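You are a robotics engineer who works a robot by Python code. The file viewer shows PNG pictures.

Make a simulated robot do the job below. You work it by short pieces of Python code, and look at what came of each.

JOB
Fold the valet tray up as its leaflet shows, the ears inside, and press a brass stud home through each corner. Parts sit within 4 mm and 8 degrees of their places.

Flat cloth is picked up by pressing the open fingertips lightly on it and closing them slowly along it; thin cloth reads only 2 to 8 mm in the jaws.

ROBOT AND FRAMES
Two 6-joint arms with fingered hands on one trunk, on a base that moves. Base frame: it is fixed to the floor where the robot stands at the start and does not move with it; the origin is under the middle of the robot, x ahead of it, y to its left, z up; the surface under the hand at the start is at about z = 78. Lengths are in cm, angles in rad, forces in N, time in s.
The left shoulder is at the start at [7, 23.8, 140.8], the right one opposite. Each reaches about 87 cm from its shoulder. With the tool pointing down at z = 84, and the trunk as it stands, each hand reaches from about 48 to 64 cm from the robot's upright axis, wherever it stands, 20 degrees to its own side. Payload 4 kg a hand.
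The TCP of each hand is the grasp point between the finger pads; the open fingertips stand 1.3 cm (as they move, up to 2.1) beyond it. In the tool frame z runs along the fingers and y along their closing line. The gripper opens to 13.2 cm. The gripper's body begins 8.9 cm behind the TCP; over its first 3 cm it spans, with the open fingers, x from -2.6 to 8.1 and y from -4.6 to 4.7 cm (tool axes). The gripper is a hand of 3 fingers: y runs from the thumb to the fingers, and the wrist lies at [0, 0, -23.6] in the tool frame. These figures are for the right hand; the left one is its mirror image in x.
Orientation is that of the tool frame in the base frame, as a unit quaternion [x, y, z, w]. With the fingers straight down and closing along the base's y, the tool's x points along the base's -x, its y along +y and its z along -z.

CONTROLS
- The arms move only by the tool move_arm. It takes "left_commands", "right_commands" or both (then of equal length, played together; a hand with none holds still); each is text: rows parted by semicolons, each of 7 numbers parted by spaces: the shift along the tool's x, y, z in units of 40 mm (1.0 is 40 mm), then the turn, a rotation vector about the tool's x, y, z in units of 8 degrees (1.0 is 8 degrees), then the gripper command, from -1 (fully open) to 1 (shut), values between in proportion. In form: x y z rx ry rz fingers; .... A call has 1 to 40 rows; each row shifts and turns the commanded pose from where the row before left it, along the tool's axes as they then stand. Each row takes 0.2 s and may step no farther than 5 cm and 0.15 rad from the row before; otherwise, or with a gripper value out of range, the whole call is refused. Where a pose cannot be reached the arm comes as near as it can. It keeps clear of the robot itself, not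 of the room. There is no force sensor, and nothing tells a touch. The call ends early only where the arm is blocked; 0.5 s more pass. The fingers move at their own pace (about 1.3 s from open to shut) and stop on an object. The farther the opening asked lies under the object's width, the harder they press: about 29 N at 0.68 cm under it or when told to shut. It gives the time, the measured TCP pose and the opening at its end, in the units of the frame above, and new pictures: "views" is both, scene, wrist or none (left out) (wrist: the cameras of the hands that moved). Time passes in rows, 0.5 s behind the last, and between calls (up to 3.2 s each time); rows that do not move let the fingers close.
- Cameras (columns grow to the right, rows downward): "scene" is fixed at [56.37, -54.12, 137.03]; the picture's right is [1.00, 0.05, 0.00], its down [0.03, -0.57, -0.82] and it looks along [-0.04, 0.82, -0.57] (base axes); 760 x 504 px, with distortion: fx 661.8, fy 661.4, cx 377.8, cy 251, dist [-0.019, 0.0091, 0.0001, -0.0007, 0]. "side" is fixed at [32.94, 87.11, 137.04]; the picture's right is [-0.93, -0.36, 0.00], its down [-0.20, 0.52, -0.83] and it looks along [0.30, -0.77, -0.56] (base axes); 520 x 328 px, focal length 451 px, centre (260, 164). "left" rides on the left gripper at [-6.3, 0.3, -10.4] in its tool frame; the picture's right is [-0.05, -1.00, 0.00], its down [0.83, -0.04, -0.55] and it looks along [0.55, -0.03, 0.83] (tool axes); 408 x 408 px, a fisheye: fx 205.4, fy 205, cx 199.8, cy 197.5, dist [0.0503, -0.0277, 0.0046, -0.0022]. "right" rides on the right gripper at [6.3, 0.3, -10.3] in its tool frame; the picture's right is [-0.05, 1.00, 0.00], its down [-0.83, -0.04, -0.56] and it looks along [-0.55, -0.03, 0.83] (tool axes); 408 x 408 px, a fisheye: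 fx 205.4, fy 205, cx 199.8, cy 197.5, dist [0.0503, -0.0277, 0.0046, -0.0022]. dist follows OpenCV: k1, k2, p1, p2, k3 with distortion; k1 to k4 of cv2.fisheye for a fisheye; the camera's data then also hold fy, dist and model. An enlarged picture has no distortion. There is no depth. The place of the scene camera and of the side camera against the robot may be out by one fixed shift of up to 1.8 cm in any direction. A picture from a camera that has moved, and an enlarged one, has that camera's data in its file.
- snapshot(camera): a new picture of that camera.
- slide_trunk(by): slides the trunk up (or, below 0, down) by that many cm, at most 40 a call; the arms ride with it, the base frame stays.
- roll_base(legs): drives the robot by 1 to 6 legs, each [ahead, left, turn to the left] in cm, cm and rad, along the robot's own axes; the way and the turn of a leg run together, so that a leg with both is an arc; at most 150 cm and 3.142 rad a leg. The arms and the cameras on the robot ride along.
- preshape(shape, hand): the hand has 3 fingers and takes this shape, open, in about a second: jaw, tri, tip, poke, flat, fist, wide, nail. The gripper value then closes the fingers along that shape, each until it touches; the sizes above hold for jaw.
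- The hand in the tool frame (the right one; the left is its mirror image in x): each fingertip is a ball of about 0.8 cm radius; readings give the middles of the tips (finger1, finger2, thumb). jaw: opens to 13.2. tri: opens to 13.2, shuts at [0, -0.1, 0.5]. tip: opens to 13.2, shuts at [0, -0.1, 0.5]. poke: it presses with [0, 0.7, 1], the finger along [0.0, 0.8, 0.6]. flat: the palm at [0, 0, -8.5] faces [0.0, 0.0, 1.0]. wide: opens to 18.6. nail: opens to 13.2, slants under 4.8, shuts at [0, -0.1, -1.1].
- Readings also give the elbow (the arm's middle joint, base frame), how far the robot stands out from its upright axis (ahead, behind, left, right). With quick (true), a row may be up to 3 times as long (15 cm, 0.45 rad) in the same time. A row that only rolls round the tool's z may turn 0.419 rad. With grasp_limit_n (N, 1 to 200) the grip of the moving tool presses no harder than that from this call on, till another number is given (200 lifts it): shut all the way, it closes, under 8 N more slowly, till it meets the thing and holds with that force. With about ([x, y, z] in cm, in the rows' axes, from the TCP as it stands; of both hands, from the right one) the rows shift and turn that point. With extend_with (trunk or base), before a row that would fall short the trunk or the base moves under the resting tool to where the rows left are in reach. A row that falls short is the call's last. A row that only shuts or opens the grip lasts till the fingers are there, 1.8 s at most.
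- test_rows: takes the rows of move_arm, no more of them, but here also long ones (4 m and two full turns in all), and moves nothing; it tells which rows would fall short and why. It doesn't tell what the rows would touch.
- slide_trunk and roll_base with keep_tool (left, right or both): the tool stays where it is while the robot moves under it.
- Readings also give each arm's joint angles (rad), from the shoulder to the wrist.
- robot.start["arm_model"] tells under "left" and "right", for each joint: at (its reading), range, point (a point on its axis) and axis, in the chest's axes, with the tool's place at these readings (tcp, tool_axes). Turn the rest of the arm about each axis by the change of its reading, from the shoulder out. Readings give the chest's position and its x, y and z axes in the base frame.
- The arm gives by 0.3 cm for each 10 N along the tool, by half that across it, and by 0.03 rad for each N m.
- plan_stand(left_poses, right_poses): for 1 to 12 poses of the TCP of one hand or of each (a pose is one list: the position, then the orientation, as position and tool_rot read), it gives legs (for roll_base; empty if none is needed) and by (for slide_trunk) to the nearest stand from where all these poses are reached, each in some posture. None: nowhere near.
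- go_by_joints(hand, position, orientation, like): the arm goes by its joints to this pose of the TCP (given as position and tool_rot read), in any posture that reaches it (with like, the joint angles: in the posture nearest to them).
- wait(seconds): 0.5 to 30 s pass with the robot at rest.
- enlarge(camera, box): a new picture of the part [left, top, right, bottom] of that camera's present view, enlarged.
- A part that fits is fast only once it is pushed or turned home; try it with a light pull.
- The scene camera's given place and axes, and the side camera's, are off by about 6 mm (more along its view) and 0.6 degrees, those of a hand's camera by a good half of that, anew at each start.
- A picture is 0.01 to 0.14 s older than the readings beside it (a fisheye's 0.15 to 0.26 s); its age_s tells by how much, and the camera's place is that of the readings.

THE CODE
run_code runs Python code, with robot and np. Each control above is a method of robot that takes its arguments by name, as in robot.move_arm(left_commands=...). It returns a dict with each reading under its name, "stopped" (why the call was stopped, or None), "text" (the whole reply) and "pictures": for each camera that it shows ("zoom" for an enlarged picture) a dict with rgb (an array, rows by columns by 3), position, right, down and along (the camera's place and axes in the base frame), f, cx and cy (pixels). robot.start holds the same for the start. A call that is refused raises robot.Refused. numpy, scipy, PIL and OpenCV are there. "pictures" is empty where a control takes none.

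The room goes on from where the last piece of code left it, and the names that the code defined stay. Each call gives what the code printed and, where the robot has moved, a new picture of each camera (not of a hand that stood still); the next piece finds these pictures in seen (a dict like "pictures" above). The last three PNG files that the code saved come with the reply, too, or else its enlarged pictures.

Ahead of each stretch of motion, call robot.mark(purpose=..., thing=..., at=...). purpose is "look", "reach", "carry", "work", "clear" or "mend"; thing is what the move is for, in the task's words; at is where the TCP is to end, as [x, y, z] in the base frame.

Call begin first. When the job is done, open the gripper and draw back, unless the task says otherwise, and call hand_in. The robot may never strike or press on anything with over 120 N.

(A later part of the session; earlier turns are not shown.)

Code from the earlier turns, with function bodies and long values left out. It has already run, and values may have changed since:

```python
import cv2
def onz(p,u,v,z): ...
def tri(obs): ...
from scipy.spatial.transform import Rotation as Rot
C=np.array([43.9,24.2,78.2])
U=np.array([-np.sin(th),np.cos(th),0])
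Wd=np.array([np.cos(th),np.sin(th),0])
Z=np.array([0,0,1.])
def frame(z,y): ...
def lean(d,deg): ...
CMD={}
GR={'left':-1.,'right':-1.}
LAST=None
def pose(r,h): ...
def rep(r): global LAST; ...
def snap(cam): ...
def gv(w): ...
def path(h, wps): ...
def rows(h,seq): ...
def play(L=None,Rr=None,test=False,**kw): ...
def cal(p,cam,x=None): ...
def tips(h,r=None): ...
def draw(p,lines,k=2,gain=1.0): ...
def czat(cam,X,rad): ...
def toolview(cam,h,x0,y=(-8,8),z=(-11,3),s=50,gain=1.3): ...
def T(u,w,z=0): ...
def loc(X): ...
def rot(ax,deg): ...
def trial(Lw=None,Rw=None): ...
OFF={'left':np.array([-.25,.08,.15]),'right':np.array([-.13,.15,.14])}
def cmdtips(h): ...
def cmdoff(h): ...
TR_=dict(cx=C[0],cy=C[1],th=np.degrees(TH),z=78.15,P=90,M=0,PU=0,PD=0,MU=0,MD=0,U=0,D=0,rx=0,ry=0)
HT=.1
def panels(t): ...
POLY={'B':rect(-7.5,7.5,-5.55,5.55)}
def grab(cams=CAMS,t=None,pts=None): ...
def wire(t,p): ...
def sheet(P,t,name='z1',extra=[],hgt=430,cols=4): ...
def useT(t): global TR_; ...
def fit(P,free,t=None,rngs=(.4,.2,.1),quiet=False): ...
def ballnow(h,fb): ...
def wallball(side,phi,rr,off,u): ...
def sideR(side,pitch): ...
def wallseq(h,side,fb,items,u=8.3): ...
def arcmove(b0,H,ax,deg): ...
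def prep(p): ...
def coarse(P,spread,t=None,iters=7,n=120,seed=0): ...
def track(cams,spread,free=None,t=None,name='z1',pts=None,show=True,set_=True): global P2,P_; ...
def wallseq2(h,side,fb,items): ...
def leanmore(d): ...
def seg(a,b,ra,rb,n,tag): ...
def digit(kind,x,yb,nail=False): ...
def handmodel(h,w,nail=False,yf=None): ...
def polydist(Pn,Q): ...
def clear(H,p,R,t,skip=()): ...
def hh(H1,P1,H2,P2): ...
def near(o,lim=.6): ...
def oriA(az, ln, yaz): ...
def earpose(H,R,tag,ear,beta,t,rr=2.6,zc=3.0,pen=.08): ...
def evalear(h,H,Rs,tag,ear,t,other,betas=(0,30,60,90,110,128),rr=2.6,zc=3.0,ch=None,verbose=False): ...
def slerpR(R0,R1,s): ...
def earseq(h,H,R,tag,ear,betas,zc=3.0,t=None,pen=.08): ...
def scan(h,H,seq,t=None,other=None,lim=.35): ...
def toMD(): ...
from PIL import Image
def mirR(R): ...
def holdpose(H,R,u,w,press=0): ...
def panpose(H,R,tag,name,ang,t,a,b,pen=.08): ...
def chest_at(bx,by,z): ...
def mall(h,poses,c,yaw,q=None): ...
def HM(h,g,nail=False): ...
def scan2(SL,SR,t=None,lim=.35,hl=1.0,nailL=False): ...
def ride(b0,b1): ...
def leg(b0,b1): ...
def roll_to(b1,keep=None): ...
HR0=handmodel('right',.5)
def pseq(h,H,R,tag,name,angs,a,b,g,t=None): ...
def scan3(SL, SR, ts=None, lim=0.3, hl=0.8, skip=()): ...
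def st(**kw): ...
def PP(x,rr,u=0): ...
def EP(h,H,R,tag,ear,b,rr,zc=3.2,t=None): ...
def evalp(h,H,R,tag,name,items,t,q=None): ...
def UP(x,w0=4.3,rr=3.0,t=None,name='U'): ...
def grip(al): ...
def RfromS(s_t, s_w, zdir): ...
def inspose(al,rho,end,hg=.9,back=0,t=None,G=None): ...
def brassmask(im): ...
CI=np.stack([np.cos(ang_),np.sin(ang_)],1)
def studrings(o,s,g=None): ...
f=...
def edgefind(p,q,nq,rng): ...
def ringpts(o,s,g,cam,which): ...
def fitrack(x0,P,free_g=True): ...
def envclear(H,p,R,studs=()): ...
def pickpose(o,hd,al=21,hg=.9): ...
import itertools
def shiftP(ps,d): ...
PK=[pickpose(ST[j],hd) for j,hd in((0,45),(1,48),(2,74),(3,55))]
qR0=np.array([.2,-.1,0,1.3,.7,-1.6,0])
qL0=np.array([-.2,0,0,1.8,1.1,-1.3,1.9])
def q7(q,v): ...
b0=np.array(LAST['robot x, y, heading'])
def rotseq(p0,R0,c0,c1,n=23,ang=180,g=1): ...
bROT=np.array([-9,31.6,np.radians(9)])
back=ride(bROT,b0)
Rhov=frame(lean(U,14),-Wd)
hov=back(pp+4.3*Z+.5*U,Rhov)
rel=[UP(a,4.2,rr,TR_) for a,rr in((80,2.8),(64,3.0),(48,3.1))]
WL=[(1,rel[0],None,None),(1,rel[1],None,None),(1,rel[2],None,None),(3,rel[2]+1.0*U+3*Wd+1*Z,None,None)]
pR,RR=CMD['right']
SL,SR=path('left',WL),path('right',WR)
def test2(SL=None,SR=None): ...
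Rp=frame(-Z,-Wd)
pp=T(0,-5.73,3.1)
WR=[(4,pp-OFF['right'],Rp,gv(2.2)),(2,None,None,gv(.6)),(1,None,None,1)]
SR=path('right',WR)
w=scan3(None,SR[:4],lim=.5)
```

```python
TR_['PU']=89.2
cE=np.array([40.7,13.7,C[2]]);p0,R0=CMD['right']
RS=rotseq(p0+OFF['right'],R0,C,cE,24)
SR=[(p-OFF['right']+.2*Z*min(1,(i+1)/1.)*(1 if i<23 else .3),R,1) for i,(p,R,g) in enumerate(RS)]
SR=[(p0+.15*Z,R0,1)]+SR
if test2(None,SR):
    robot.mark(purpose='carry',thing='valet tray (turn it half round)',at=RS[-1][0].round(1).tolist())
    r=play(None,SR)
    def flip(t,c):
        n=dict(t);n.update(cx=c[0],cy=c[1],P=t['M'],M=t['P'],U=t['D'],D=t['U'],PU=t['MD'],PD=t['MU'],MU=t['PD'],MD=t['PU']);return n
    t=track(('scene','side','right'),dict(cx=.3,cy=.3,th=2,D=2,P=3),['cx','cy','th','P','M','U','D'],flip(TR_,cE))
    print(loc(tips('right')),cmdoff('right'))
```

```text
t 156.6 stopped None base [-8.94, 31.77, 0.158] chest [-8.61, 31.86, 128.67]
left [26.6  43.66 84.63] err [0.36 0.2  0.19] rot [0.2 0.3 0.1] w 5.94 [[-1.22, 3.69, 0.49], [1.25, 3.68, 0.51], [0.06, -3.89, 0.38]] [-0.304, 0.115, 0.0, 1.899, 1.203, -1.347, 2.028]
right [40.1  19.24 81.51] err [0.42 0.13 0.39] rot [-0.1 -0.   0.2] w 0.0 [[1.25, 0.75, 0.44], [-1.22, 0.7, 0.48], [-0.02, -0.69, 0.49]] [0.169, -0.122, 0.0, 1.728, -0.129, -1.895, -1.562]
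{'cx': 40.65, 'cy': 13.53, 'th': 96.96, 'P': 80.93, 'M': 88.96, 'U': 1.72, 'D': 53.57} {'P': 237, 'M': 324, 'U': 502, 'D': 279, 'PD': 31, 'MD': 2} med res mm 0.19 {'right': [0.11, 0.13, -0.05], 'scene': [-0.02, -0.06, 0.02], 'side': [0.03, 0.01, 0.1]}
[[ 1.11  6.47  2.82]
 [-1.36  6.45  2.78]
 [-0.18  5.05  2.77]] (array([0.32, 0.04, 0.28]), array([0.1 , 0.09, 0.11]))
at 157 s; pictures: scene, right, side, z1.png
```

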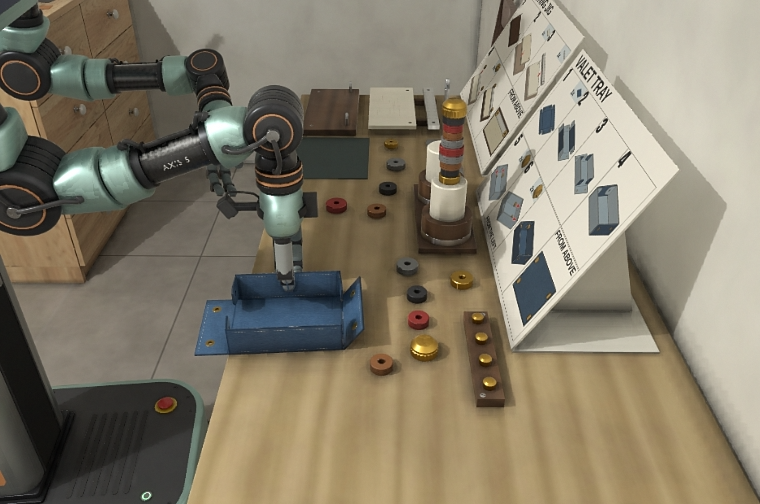

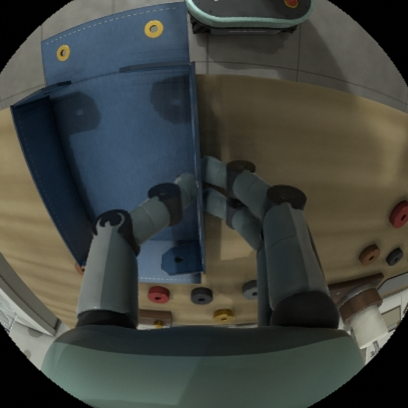

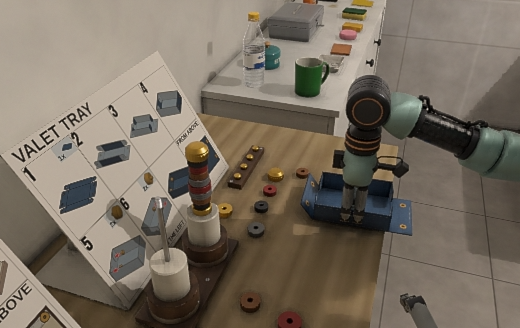

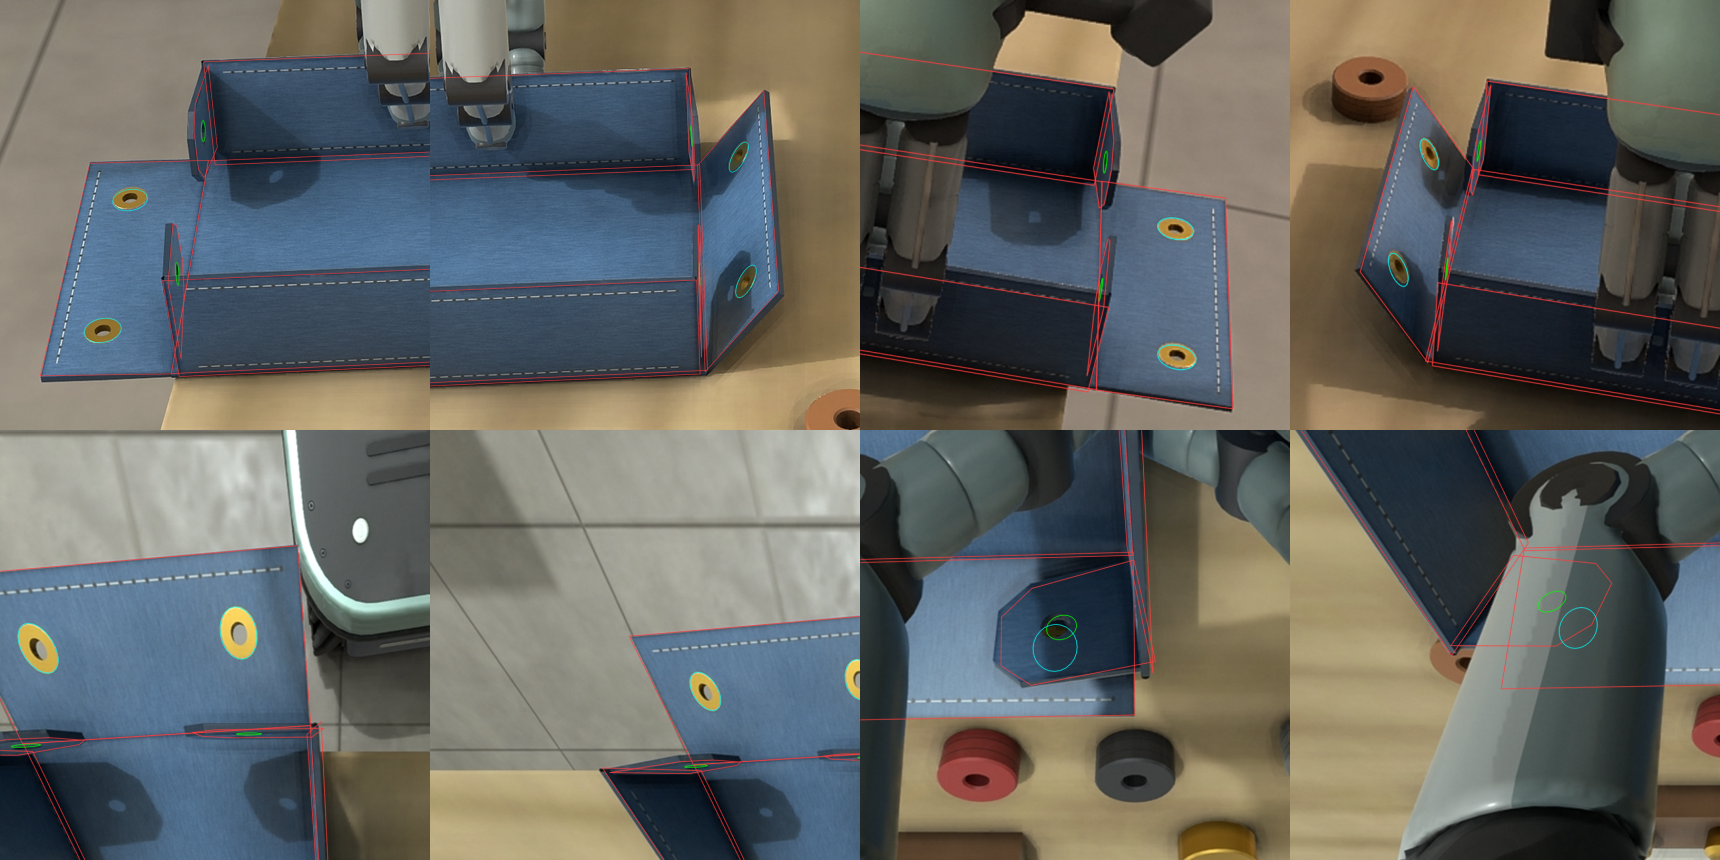

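```python
t=track(('scene','side','right'),dict(cx=.1,cy=.1,th=.5,z=.1,rx=1,ry=.5,P=3),['cx','cy','th','z','rx','ry','P','M','U','D'],st(P=84),show=False,set_=False)
useT(dict(t,z=78.15,rx=0,ry=0))
def wmodel(h,w):
    # wide shape: the open jaw's digits swung out about their roots
    X,r,tg=handmodel(h,min(w,13.2));X=X.copy();a=max(w-13.2,0)/5.4*np.radians(18.0)
    for sg,k in((1,np.char.startswith(tg,'f')),(-1,np.char.startswith(tg,'T'))):
        o=np.array([0,3*sg,-9.1]);X[k]=(X[k]-o)@rot(np.array([1.,0,0]),-sg*np.degrees(a)).T+o
    return X,r,tg
HW=wmodel('left',18.6);print(HW[0][list(HW[2]).index('Tball')],HW[0][list(HW[2]).index('f+1ball')],wmodel('left',15.2)[0][0])
RhR=oriA(-70.6,50,-90);pHR,_=holdpose(HR0,RhR,0,0.1)
RCL=frame(lean(Wd,64),-U);clampP=[(T(0,4.5,2.45),RCL)]
V1=[inspose(21,45,1)];V2=[inspose(21,47,-1)];V1.append((V1[0][0]+5*Z-2*Wd,V1[0][1]));V2.append((V2[0][0]+5*Z-2*Wd,V2[0][1]))
out=[]
for bx,yw,off in itertools.product((-5,-2),(10,15,20),(6,7.5,9)):
      by=C[1]+off-(40.8-bx)*np.tan(np.radians(yw));c=chest_at(bx,by,128.7);y=np.radians(yw)
      v=(mall('right',[(pHR,RhR)],c,y,qR0),mall('right',V1,c,y,q7(qR0,1.5)),mall('right',V2,c,y,q7(qR0,-1.5)),*[mall('right',[pk],c,y,qR0) for pk in PK],mall('left',clampP,c,y,q7(qL0,0)))
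      out.append((min(v),bx,round(by,1),yw,off,v))
for o in sorted(out,reverse=True)[:8]: print(o)
```

```text
{'cx': 40.66, 'cy': 13.61, 'th': 96.86, 'z': 78.28, 'rx': 0.87, 'ry': 0.16, 'P': 84.04, 'M': 90.63, 'U': 1.05, 'D': 53.94} {'P': 246, 'M': 327, 'U': 505, 'D': 272, 'PD': 48, 'MD': 3} med res mm 0.14 {'right': [0.09, 0.09, -0.18], 'scene': [-0.0, 0.04, 0.06], 'side': [0.01, -0.05, 0.03]}
[  0.         -10.13696078  -1.3038783 ] [ 1.2        10.0751273  -1.30481086] [ 1.2         8.40528168 -0.06643315]
(0.01, -2, np.float64(7.0), 20, 9, (0.25, 0.04, 0.05, 0.47, 0.4, 0.42, 0.27, 0.01))
(0.0, -2, np.float64(5.5), 20, 7.5, (0.2, 0.04, 0.0, 0.43, 0.37, 0.41, 0.24, 0.04))
(-0.01, -5, np.float64(5.9), 20, 9, (0.24, 0.05, 0.06, 0.44, 0.38, -0.01, 0.28, 0.04))
(-0.02, -2, np.float64(11.1), 15, 9, (0.25, -0.02, 0.07, 0.45, 0.39, 0.21, 0.26, 0.0))
(-0.02, -2, np.float64(9.6), 15, 7.5, (0.21, -0.02, 0.03, 0.42, 0.35, 0.21, 0.23, 0.03))
(-0.02, -5, np.float64(4.4), 20, 7.5, (0.2, 0.05, 0.02, 0.41, 0.35, -0.02, 0.25, 0.07))
(-0.03, -2, np.float64(8.1), 15, 6, (0.17, -0.03, -0.02, 0.39, 0.32, 0.21, 0.21, 0.07))
(-0.03, -5, np.float64(2.9), 20, 6, (0.16, 0.02, -0.02, 0.38, 0.32, -0.03, 0.23, 0.1))
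at 157 s; pictures: 1258_zoom.png, 1259_zoom.png, 1260_zoom.png
```

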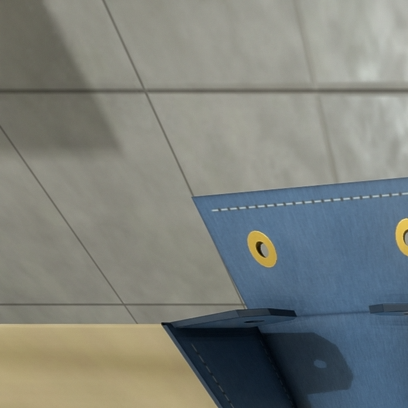

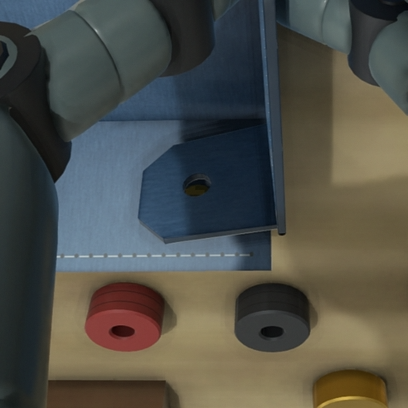

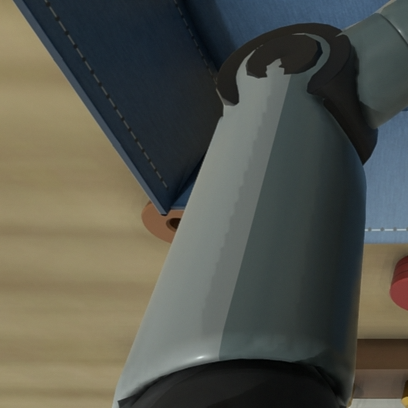

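```python
def RC(ln,roll=0,yaw=0): return rot(Z,yaw)@rot(Wd,roll)@frame(lean(Wd,ln),-U)
print('fingers up for roll>0?',(RC(70,10)[:,1]@Z).round(2))
iT=list(HW[2]).index('Tball')
def thumbpose(ang,w0,rr,R,H=HW): return panpose(H,R,'T','U',ang,TR_,w0,rr)
LIFT=[(-12,5.0,3.2,76,20),(0,5.0,3.2,76,20),(20,4.9,3.1,75,16),(45,4.8,2.9,73,11),(70,4.6,2.7,71,5),(88,4.5,2.55,70,0)]
sgn=np.sign(RC(70,10)[:,1]@Z);LP=[]
for a,w0,rr,ln,ro in LIFT:
    R=RC(ln,sgn*ro);p,tt=thumbpose(a,w0,rr,R);LP.append((p,R))
    e=envclear(HW,p,R);print(a,near(clear(HW,p,R,tt),.7),near(e,1.5),hh(HW,(p,R),HR0,(pHR,RhR)),loc(p))
RCL=RC(70);clampP=[(T(0,4.5,2.45),RCL)]
out=[]
for bx,yw,off,z in itertools.product((-2,2),(15,20),(7.5,9),(128.7,134)):
      by=C[1]+off-(40.8-bx)*np.tan(np.radians(yw));c=chest_at(bx,by,z);y=np.radians(yw)
      v=(mall('right',V1,c,y,q7(qR0,1.5)),mall('right',V2,c,y,q7(qR0,-1.5)),*[mall('right',[pk],c,y,qR0) for pk in PK],mall('left',clampP,c,y,q7(qL0,0)),mall('left',LP[::2],c,y,q7(qL0,0)))
      out.append((min(v),bx,round(by,1),yw,off,z,v))
for o in sorted(out,reverse=True)[:8]: print(o)
```

```text
fingers up for roll>0? -0.17
-12 {'P': (0.65, 'f+1dist'), 'PD': (0.66, 'f+1dist'), 'U': (-0.25, 'Tdist'), 'D': (0.49, 'f+1nail'), 'table': (0.46, 'Tprox')} {'table': (0.46, 'Tprox')} (5.63, 'f-1ball', 'f+1mid') [0.81 3.73 1.53]
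0 {'U': (-0.28, 'Tdist')} {'table': (1.1, 'Tprox')} (5.59, 'f-1ball', 'f+1prox') [1.07 3.73 2.18]
20 {'U': (-0.38, 'Tdist')} {} (5.73, 'f-1ball', 'f+1prox') [0.88 3.64 2.59]
45 {'U': (-0.48, 'Tdist'), 'D': (-0.06, 'f+1ball')} {} (6.22, 'f-1ball', 'f+1prox') [0.16 3.55 2.88]
70 {'P': (0.57, 'Tmid'), 'PU': (0.55, 'Tmid'), 'U': (-0.54, 'Tdist'), 'D': (0.02, 'f+1dist')} {} (6.94, 'Tball', 'Tnail') [-0.88  3.37  2.59]
88 {'P': (-0.22, 'Tdist'), 'PU': (-0.27, 'Tdist'), 'U': (-0.48, 'Tdist')} {'table': (0.73, 'f+1ball')} (6.25, 'Tball', 'Tnail') [-1.66  3.27  1.97]
(0.04, 2, np.float64(10.7), 15, 7.5, 134, (0.05, 0.04, 0.41, 0.35, 0.09, 0.23, 0.07, 0.05))
(0.02, 2, np.float64(12.2), 15, 9, 134, (0.08, 0.08, 0.44, 0.38, 0.08, 0.26, 0.04, 0.02))
(0.02, 2, np.float64(8.5), 20, 9, 134, (0.08, 0.06, 0.45, 0.39, 0.34, 0.27, 0.04, 0.02))
(0.02, -2, np.float64(7.0), 20, 9, 128.7, (0.04, 0.05, 0.47, 0.4, 0.42, 0.27, 0.04, 0.02))
(0.01, 2, np.float64(7.0), 20, 7.5, 134, (0.04, 0.01, 0.42, 0.36, 0.33, 0.24, 0.07, 0.05))
(0.0, 2, np.float64(8.5), 20, 9, 128.7, (0.03, 0.03, 0.5, 0.43, 0.45, 0.28, 0.02, 0.0))
(0.0, -2, np.float64(5.5), 20, 7.5, 128.7, (0.04, 0.0, 0.43, 0.37, 0.41, 0.24, 0.07, 0.05))
(-0.02, 2, np.float64(10.7), 15, 7.5, 128.7, (-0.02, 0.01, 0.45, 0.38, 0.4, 0.24, 0.05, 0.03))
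at 157 s; pictures: none, as the robot has not moved
```

```python
S_=cal(snap('scene'),'scene');R_=cal(snap('right'),'right');L_=cal(snap('left'),'left')
X,e=tri([(S_,165,405),(R_,290,3)]);print(X.round(1),e)
b=np.array(LAST['robot x, y, heading']);Q=rot(Z,-np.degrees(b[2]))
for uv in((60,385),(150,379),(185,385),(202,410),(200,450),(190,495)): print(uv,(Q@(onz(S_,*uv,X[2]-2)-np.r_[b[:2],0])).round(1))
Image.fromarray(cv2.resize(np.hstack([L_['rgb'],R_['rgb']]),None,fx=2,fy=2,interpolation=cv2.INTER_CUBIC)).save('z1.png')
print(LAST['stands out'])
```

```text
[ 5.  43.3 28.1] [0.09, 0.09]
(60, 385) [-10.2  19.7  26.1]
(150, 379) [10.1 19.6 26.1]
(185, 385) [18.4 16.9 26.1]
(202, 410) [23.2  8.8 26.1]
(200, 450) [24.  -2.2 26.1]
(190, 495) [ 23.3 -13.   26.1]
[50.1, 26.9, 32.6, 29.9]
at 157 s; pictures: z1.png
```

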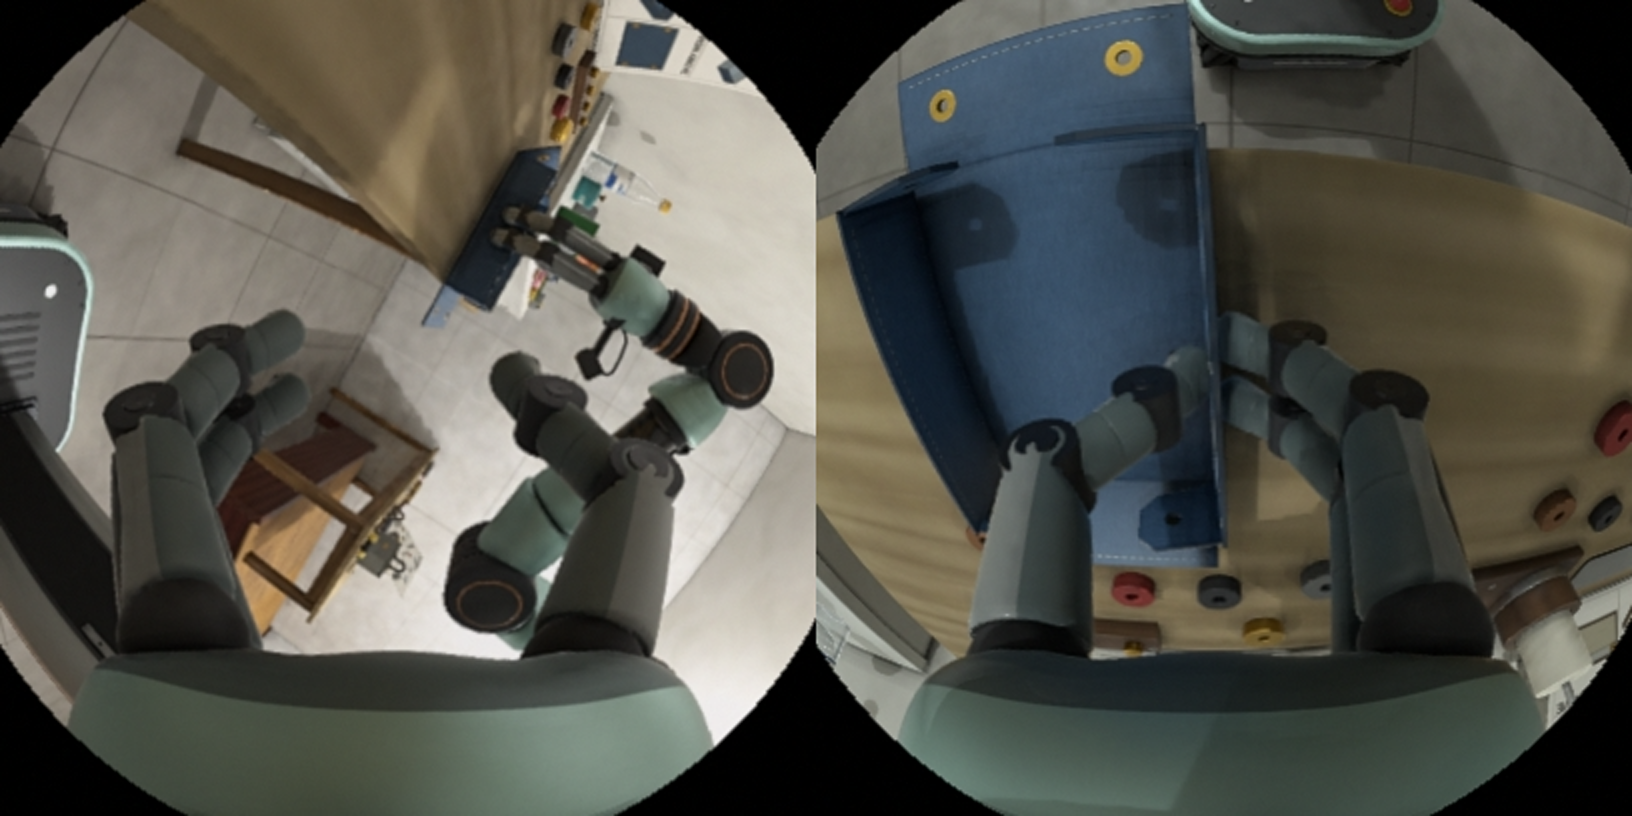

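```python
def touchpose(H,R,pre,name,ang,a,b,t=None,pen=.06,tag=None):
    tt=dict(t or TR_);tt[name]=ang;p,_=panpose(H,R,tag or pre,name,ang,tt,a,b);o,e1,e2,nn=panels(tt)[name];k=np.char.startswith(H[2],pre)
    for _ in range(6):
        Y=H[0][k]@R.T+p-o;d=(np.hypot(polydist(POLY[name],np.stack([Y@e1,Y@e2],1)),np.maximum(abs(Y@nn)-HT,0))-H[1][k]).min();p=p+nn*(d+pen)
    return p,tt
LIFT=[(-14,4.9,3.2,76,20,10,17),(0,4.8,3.2,76,19,10,17),(15,4.8,3.1,75,16,10,17.3),(30,4.7,3.0,74,13,10,17.7),(45,4.7,2.9,73,10,9,18.1),(59,4.6,2.8,72,7,8,18.6),(72,4.6,2.7,71,4.5,6,18.6),(82,4.5,2.6,70,2.5,3.5,18.6),(88,4.5,2.55,70,1,1.5,18.6),(89,4.5,2.55,70,0,0,18.6)]
def liftposes():
    out=[]
    for a,w0,rr,ln,ro,yw,op in LIFT:
        R=RC(ln,-ro,yw);H=wmodel('left',op);p,tt=touchpose(H,R,'T','U',a,w0,rr);out.append((p,R,op,tt,H))
    return out
LP=liftposes()
for p,R,op,tt,H in LP:
    print(round(tt['U']),near(clear(H,p,R,tt),.7),near(envclear(H,p,R),1.5),hh(H,(p,R),HR0,(pHR,RhR))[0],loc(p),loc(H[0][iT]@R.T+p),loc(H[0][0]@R.T+p))
bI=np.array([-2,6.7,np.radians(20)]);c=chest_at(*bI[:2],128.7)
print([mall('left',[(p,R)],c,bI[2],q7(qL0,0)) for p,R,*_ in LP])
```

```text
-14 {'U': (-0.06, 'Tdist'), 'table': (0.49, 'palm')} {'table': (0.49, 'palm')} 6.89 [1.47 5.8  1.04] [10.32  4.9  -2.02] [-7.33  8.31  3.29]
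0 {'U': (-0.06, 'Tdist')} {'table': (1.08, 'palm')} 6.79 [1.8  5.71 1.58] [10.7   4.8  -1.32] [-7.04  8.23  3.67]
15 {'U': (-0.06, 'Tdist')} {} 7.14 [1.6  5.65 1.95] [10.81  4.8  -0.48] [-7.43  8.34  3.65]
30 {'U': (-0.06, 'Tdist')} {} 7.54 [1.18 5.46 2.25] [10.72  4.7   0.32] [-8.07  8.35  3.56]
45 {'U': (-0.06, 'Tdist')} {} 7.9 [0.58 5.2  2.47] [10.43  4.7   1.07] [-8.92  8.12  3.37]
59 {'U': (-0.06, 'Tdist')} {} 7.61 [-0.15  4.78  2.48] [10.03  4.6   1.65] [-9.92  7.78  2.98]
72 {'U': (-0.06, 'Tdist')} {} 7.17 [-0.68  4.43  2.45] [9.53 4.6  2.08] [-10.55   7.1    2.53]
82 {'P': (0.52, 'Tmid'), 'PU': (0.5, 'Tmid'), 'U': (-0.06, 'Tdist'), 'D': (0.65, 'f-1ball')} {'table': (1.49, 'f+1ball')} 6.8 [-1.05  3.9   2.29] [9.15 4.5  2.29] [-11.03   6.15   2.05]
88 {'P': (0.21, 'Tmid'), 'PU': (0.2, 'Tmid'), 'U': (-0.06, 'Tdist'), 'D': (0.59, 'f-1dist')} {'table': (1.07, 'f+1ball')} 6.61 [-1.26  3.54  2.13] [8.91 4.5  2.4 ] [-11.3    5.44   1.63]
89 {'P': (0.14, 'Tmid'), 'PU': (0.14, 'Tmid'), 'U': (-0.06, 'Tdist'), 'D': (0.41, 'f-1dist')} {'table': (0.74, 'f+1ball')} 6.61 [-1.22  3.27  1.98] [8.91 4.5  2.43] [-11.3    4.91   1.3 ]
[0.1, 0.1, 0.09, 0.08, 0.07, 0.06, 0.05, 0.03, 0.03, 0.03]
at 157 s; pictures: none, as the robot has not moved
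```

```python
b0=np.array(LAST['robot x, y, heading']);back=ride(bI,b0)
hR=back(pHR+5.2*Z-.5*Wd,RhR);hL=back(LP[0][0]+5*Wd+3.5*Z,LP[0][1])
pR,RR=CMD['right'];pL,RL=CMD['left']
aR=np.degrees(Rot.from_matrix(RR.T@hR[1]).magnitude());aL=np.degrees(Rot.from_matrix(RL.T@hL[1]).magnitude());print(aR,aL,hR[0].round(1),hL[0].round(1),pL.round(1))
R1=rot(Wd,-9)@RR if (rot(Wd,-9)@RR)[:,2]@U<0 else rot(Wd,9)@RR
WR=[(1,pR-.18*Z,None,None),(2,None,None,gv(3)),(3,pR+3.6*Z,R1,gv(3)),(12,hR[0]-OFF['right'],hR[1],gv(.5))]
WL=[(18,hL[0]-OFF['left'],hL[1],gv(12))]
SL,SR=path('left',WL),path('right',WR)
w=scan3(SL[3:],SR[3:],lim=.6);print(w,test2(SL,SR))
for i in(3,6,9,12,15,17): print(i,near(envclear(HM('left',SL[i][2]),SL[i][0],SL[i][1]),2.5),end='; ')
f=ride(b0,bI);print(near(clear(HW,*f(*hL),TR_),3),near(envclear(HW,*hL),3))
```

```text
99.41527529902064 132.88422646381434 [33.6 29.9 85.7] [33.6 41.3 82.8] [26.2 43.5 84.4]
4 {'l': {'table': (0.21, 'f+1mid')}, 'r': {}} (17.97, 'Tnail', 'f+1prox')
5 {'l': {'table': (0.31, 'f+1nail')}, 'r': {}} (18.36, 'Tnail', 'f+1mid')
6 {'l': {'table': (0.56, 'f+1nail')}, 'r': {}} (18.33, 'Tball', 'f+1mid')
Traceback (most recent call last):
  File "code127", line 10, in <module>
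    w=scan3(SL[3:],SR[3:],lim=.6);print(w,test2(SL,SR))
                                          ~~~~~^^^^^^^
  File "code120", line 4, in test2
    t=robot.test_rows(**{h+'_commands':rows(h,s+[s[-1]]*(n-len(s))) for h,s in S.items()})['text']
                                       ~~~~^^^^^^^^^^^^^^^^^^^^^^^^
  File "code12", line 49, in rows
    assert np.linalg.norm(d)<4.99 and np.linalg.norm(rv)<.1499,(h,len(out),np.linalg.norm(d),np.linalg.norm(rv))
           ^^^^^^^^^^^^^^^^^^^^^^^^^^^^^^^^^^^^^^^^^^^^^^^^^^^
AssertionError: ('right', 6, np.float64(0.16016220576784665), np.float64(0.15016938101274754))
at 157 s; pictures: none, as the robot has not moved
```

```python
hL=back(LP[0][0]+5*Wd+4.5*Z,LP[0][1])
WR=[(1,pR-.18*Z,None,None),(2,None,None,gv(3)),(3,pR+3.6*Z,R1,gv(3)),(13,hR[0]-OFF['right'],hR[1],gv(.5))]
WL=[(9,pL+[1.5,-.5,1.6],slerpR(RL,hL[1],9/19),gv(6)),(10,hL[0]-OFF['left'],hL[1],-1)]
SL,SR=path('left',WL),path('right',WR)
w=scan3(SL[3:],SR[3:],lim=.9);print(w,min(min(v[0] for v in envclear(HM('left',g),p,R).values()) for p,R,g in SL))
if w>.5 and test2(SL,SR):
    robot.mark(purpose='clear',thing='valet tray',at=hR[0].round(1).tolist())
    r=play(SL,SR,grasp_limit_n=200)
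    robot.mark(purpose='reach',thing='second end wall of the valet tray',at=LP[0][0].round(1).tolist())
    r=roll_to(bI)
    r=robot.preshape(shape='wide',hand='left');GR['left']=-1;rep(r)
    t=track(('scene','side','left','right'),dict(cx=.15,cy=.15,th=1,D=2,P=2),['cx','cy','th','P','M','U','D','PU','MU','PD'])
```

```text
1.21 3.0
right hand would fall short: row 10 (row 10: joint 5 at its end (1 is at the shoulder); short by 0.4 cm and 0.07 rad; another posture of the arm reaches the last pose; with extend_with the robot looks for a place from which the rows are in reach)
left fingertips at the last pose, as now bent (base frame): [[36.7, 40.9, 86.0], [37.4, 41.5, 83.8], [30.0, 40.6, 82.4]]
right fingertips at the last pose, as now bent (base frame): [[34.1, 31.0, 86.2], [34.4, 29.5, 84.4], [32.9, 29.9, 85.4]]
at 157 s; pictures: scene, side
```

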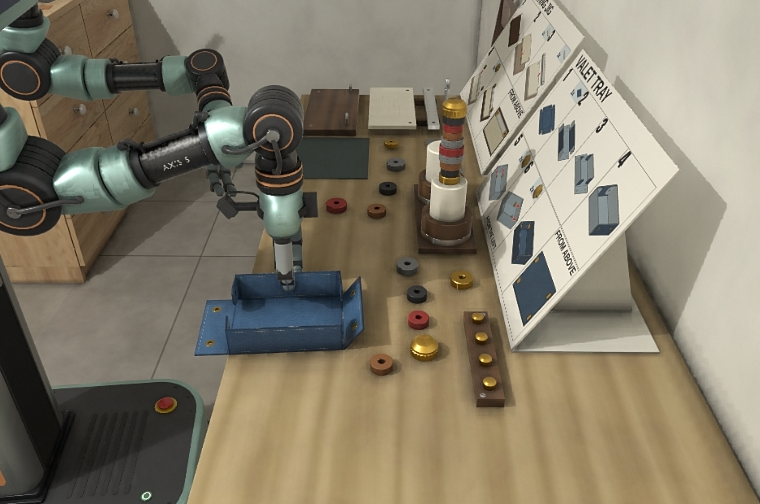

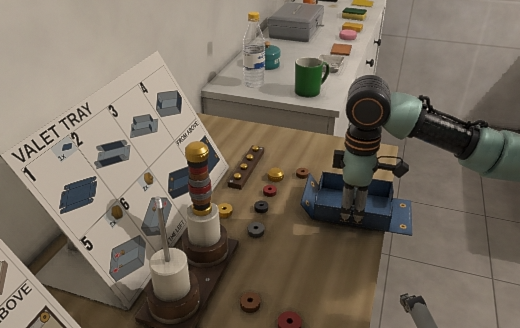

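```python
Rm=rot(Wd,-14)@slerpR(R1,hR[1],.5)
if Rm[0,2]<slerpR(R1,hR[1],.5)[0,2]: Rm=rot(Wd,14)@slerpR(R1,hR[1],.5)
pm=(pR+3.6*Z+hR[0]-OFF['right'])/2+.3*Z
WR=[(1,pR-.18*Z,None,None),(2,None,None,gv(3)),(3,pR+3.6*Z,R1,gv(3)),(7,pm,Rm,gv(2)),(7,hR[0]-OFF['right'],hR[1],gv(.5))]
SL,SR=path('left',WL),path('right',WR)
w=scan3(SL[3:],SR[3:],lim=.9);print(w)
if w>.5 and test2(SL,SR):
    robot.mark(purpose='clear',thing='valet tray',at=hR[0].round(1).tolist())
    r=play(SL,SR,grasp_limit_n=200)
    robot.mark(purpose='reach',thing='second end wall of the valet tray',at=LP[0][0].round(1).tolist())
    r=roll_to(bI)
    r=robot.preshape(shape='wide',hand='left');GR['left']=-1;rep(r)
    t=track(('scene','side','left','right'),dict(cx=.15,cy=.15,th=1,D=2,P=2),['cx','cy','th','P','M','U','D','PU','MU','PD'])
```

```text
1.2
t 161.1 stopped None base [-8.94, 31.77, 0.158] chest [-8.61, 31.82, 128.67]
left [33.55 41.33 83.71] err [0.16 0.09 0.09] rot [ 0.   0.2 -0.1] w 13.2 [[-1.29, 7.45, 0.57], [1.18, 7.33, 0.54], [0.03, -7.59, 0.56]] [0.059, 0.045, 0.0, 1.36, 1.391, -1.518, -0.501]
right [33.66 29.74 85.64] err [0.33 0.07 0.24] rot [-0.1  0.1  0. ] w 0.45 [[1.21, 0.82, 0.54], [-1.15, 0.86, 0.36], [-0.03, -0.93, 0.25]] [-0.003, 0.112, 0.0, 1.799, 0.993, -1.686, 0.197]
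t 163.4 stopped None base [-2.07, 6.93, 0.35] chest [-1.46, 6.6, 128.67]
left [38.15 24.08 83.74] err [ 0.48 -0.22  0.12] rot [ 0.2  0.3 -0.1] w 13.2 [[-1.29, 7.45, 0.57], [1.18, 7.33, 0.54], [0.03, -7.59, 0.56]] [0.059, 0.047, 0.0, 1.361, 1.391, -1.518, -0.499]
right [40.36 12.6  85.59] err [ 0.53 -0.33  0.19] rot [0.1 0.2 0.2] w 0.55 [[1.24, 1.01, 0.47], [-1.25, 0.99, 0.49], [0.05, -1.15, 0.39]] [-0.003, 0.112, 0.0, 1.798, 0.995, -1.684, 0.194]
left [0.18 0.09 0.17] (array([ 0.28, -0.18,  0.13]), array([ 0.2 , -0.05, -0.02]))
right [0.28 0.2  0.29] (array([ 0.42, -0.16,  0.22]), array([ 0.11, -0.17, -0.02]))
t 164.3 stopped None base [-2.07, 6.91, 0.35] chest [-1.59, 6.74, 128.7]
left [38.11 24.1  83.75] err [ 0.44 -0.2   0.13] rot [ 0.1  0.2 -0. ] w 18.43 [[-1.21, 10.16, -1.19], [1.19, 10.22, -1.2], [-0.01, -10.16, -1.53]] [0.059, 0.047, 0.0, 1.361, 1.391, -1.518, -0.499]
right [40.21 12.8  85.68] err [ 0.38 -0.13  0.28] rot [0.1 0.2 0.2] w 0.55 [[1.24, 1.01, 0.47], [-1.25, 0.99, 0.49], [0.05, -1.15, 0.39]] [-0.003, 0.112, 0.0, 1.798, 0.995, -1.684, 0.194]
{'cx': 40.72, 'cy': 13.56, 'th': 97.35, 'P': 85.05, 'M': 90.23, 'U': 1.03, 'D': 53.3, 'PU': 89.33, 'MU': 86.37, 'PD': 86.94} {'M': 286, 'U': 438, 'D': 344, 'P': 275, 'PD': 94, 'MD': 86, 'PU': 55} med res mm 0.14 {'left': [0.03, -0.11, 0.04], 'right': [0.01, 0.02, -0.06], 'scene': [-0.0, 0.02, 0.07], 'side': [0.0, -0.04, -0.02]}
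at 164 s; pictures: scene, right, left, side, z1.png
```

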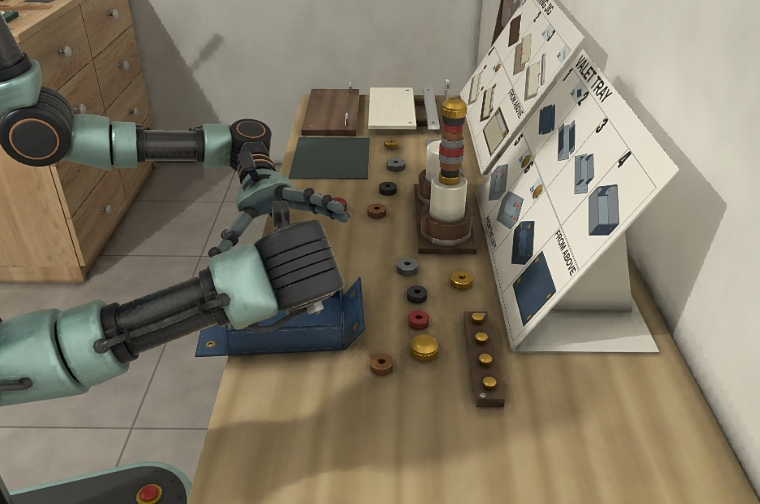

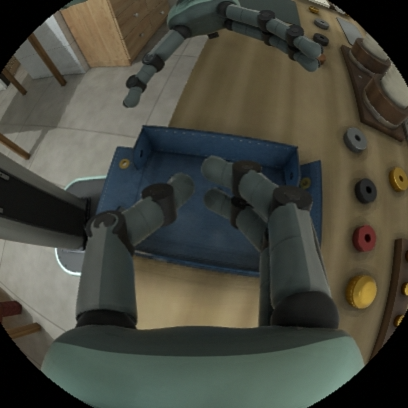

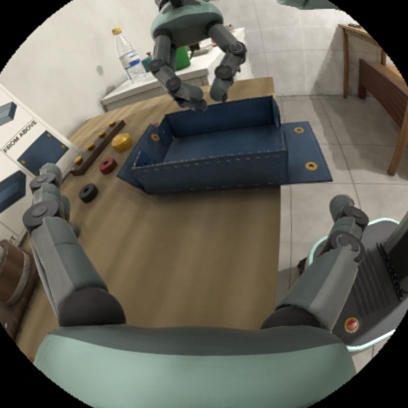

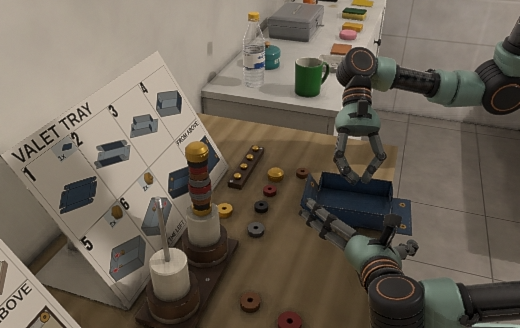

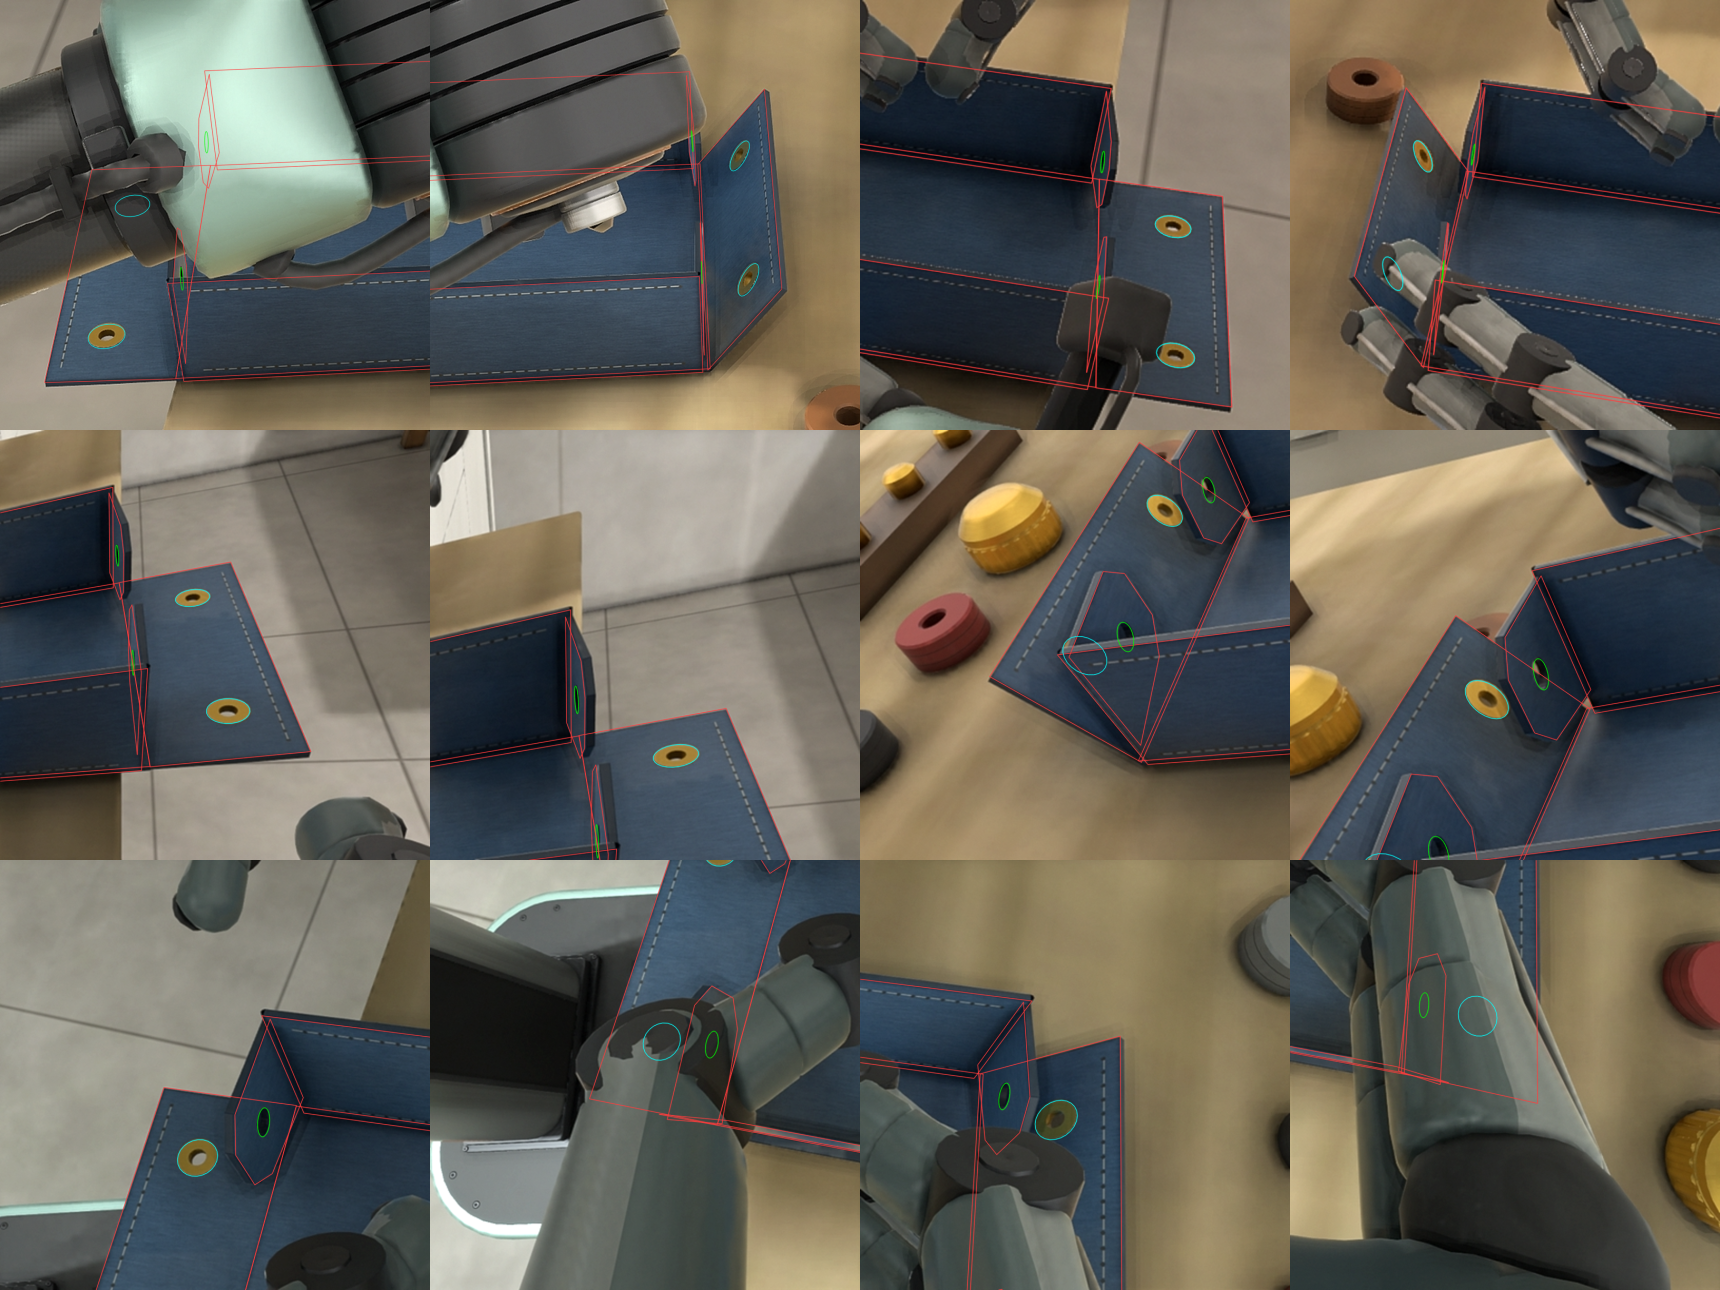

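```python
def spheres(p,H,pos,R,col=(255,255,0),sel=None):
    L=[];X=H[0]@R.T+pos
    for x,r_,tg in zip(X,H[1],H[2]):
        if tg in('palm','wrist','cam') or 'nail' in tg or (sel and not tg.startswith(sel)): continue
        A=frame(x-p['position'],[.1,.2,1]);L.append((x+r_*CI[::4][np.r_[0:18,0]]@A[:,:2].T,col))
    return L
pl=pose(LAST,'left');ims=[]
for cam,X,rad in(('right',tips('left')[2]+[1,2,1],5),('right',tips('left')[0]+[-1,2,0],5),('left',tips('left')[2]+[1,2,1],5),('left',tips('left')[0]+[-1,2,0],5)):
    p=czat(cam,X,rad);ims.append(draw(p,spheres(p,HW,*pl),k=2,gain=1.3))
Image.fromarray(np.vstack([np.hstack(ims[:2]),np.hstack(ims[2:])])).resize((1300,1300)).save('z1.png')
```

```text
at 164 s; pictures: z1.png
```

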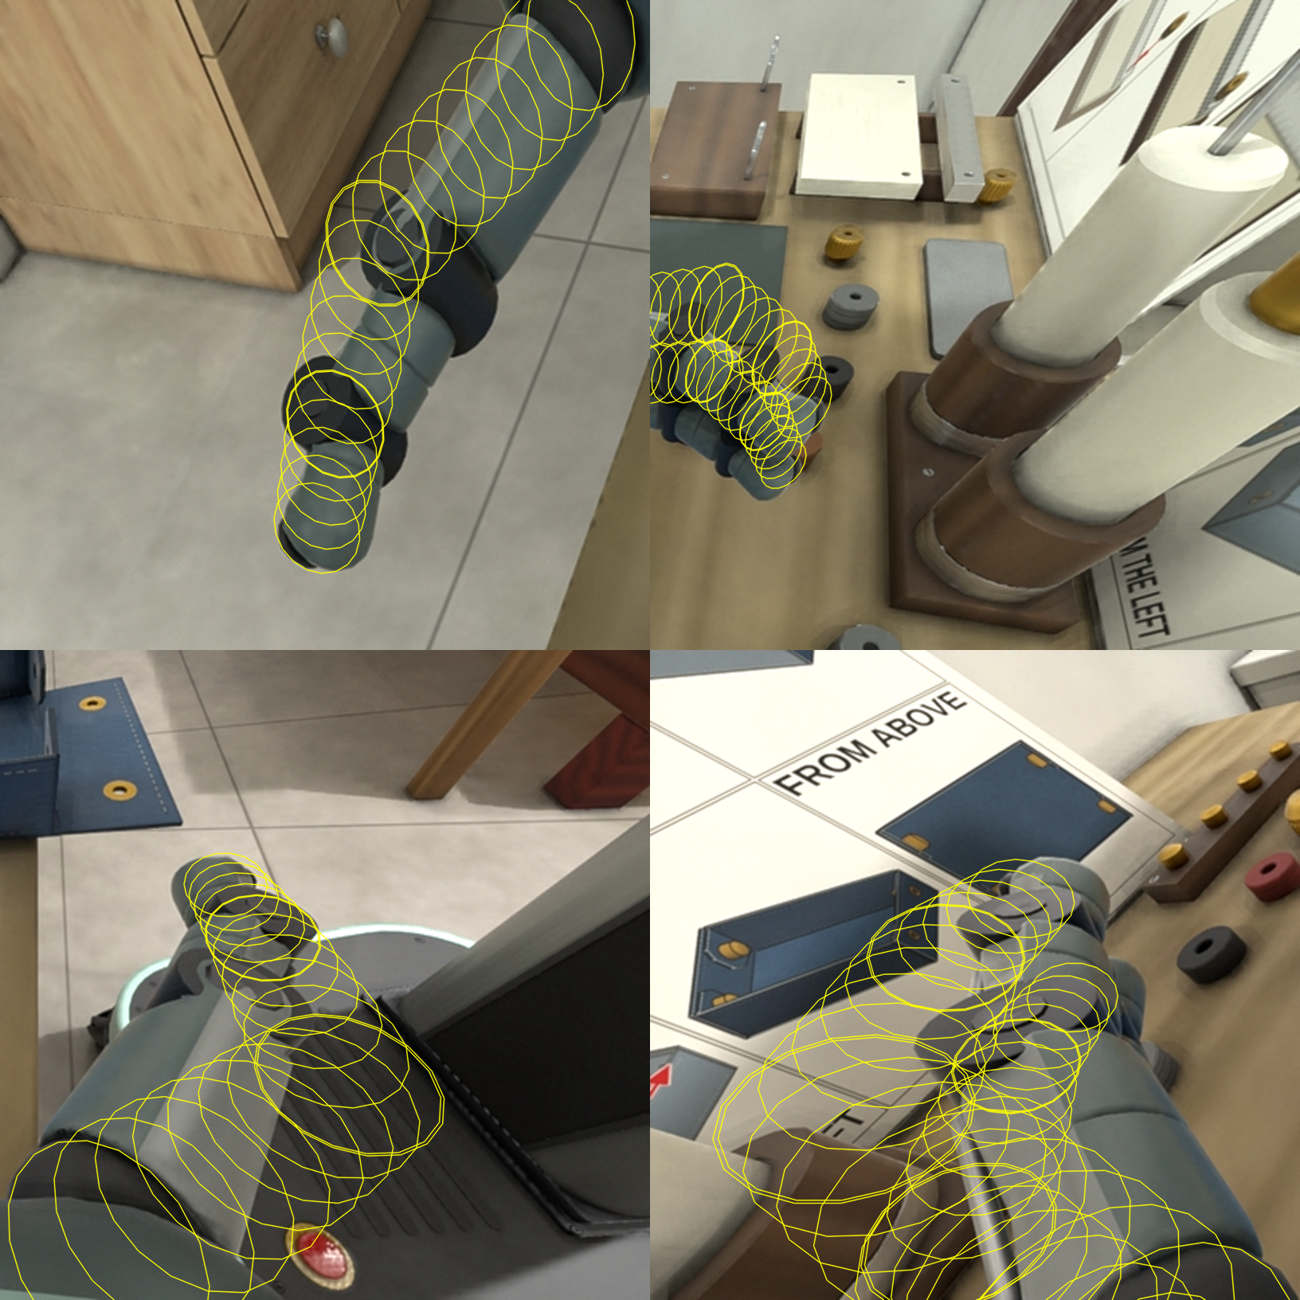

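```python
a=toolview('left','left',-.85,y=(-12,-2),z=(-10,1),s=70);b=toolview('left','left',-2.0,y=(2,12),z=(-10,1),s=70)
Image.fromarray(np.hstack([a,b])).save('z1.png')
```

```text
at 164 s; pictures: z1.png
```

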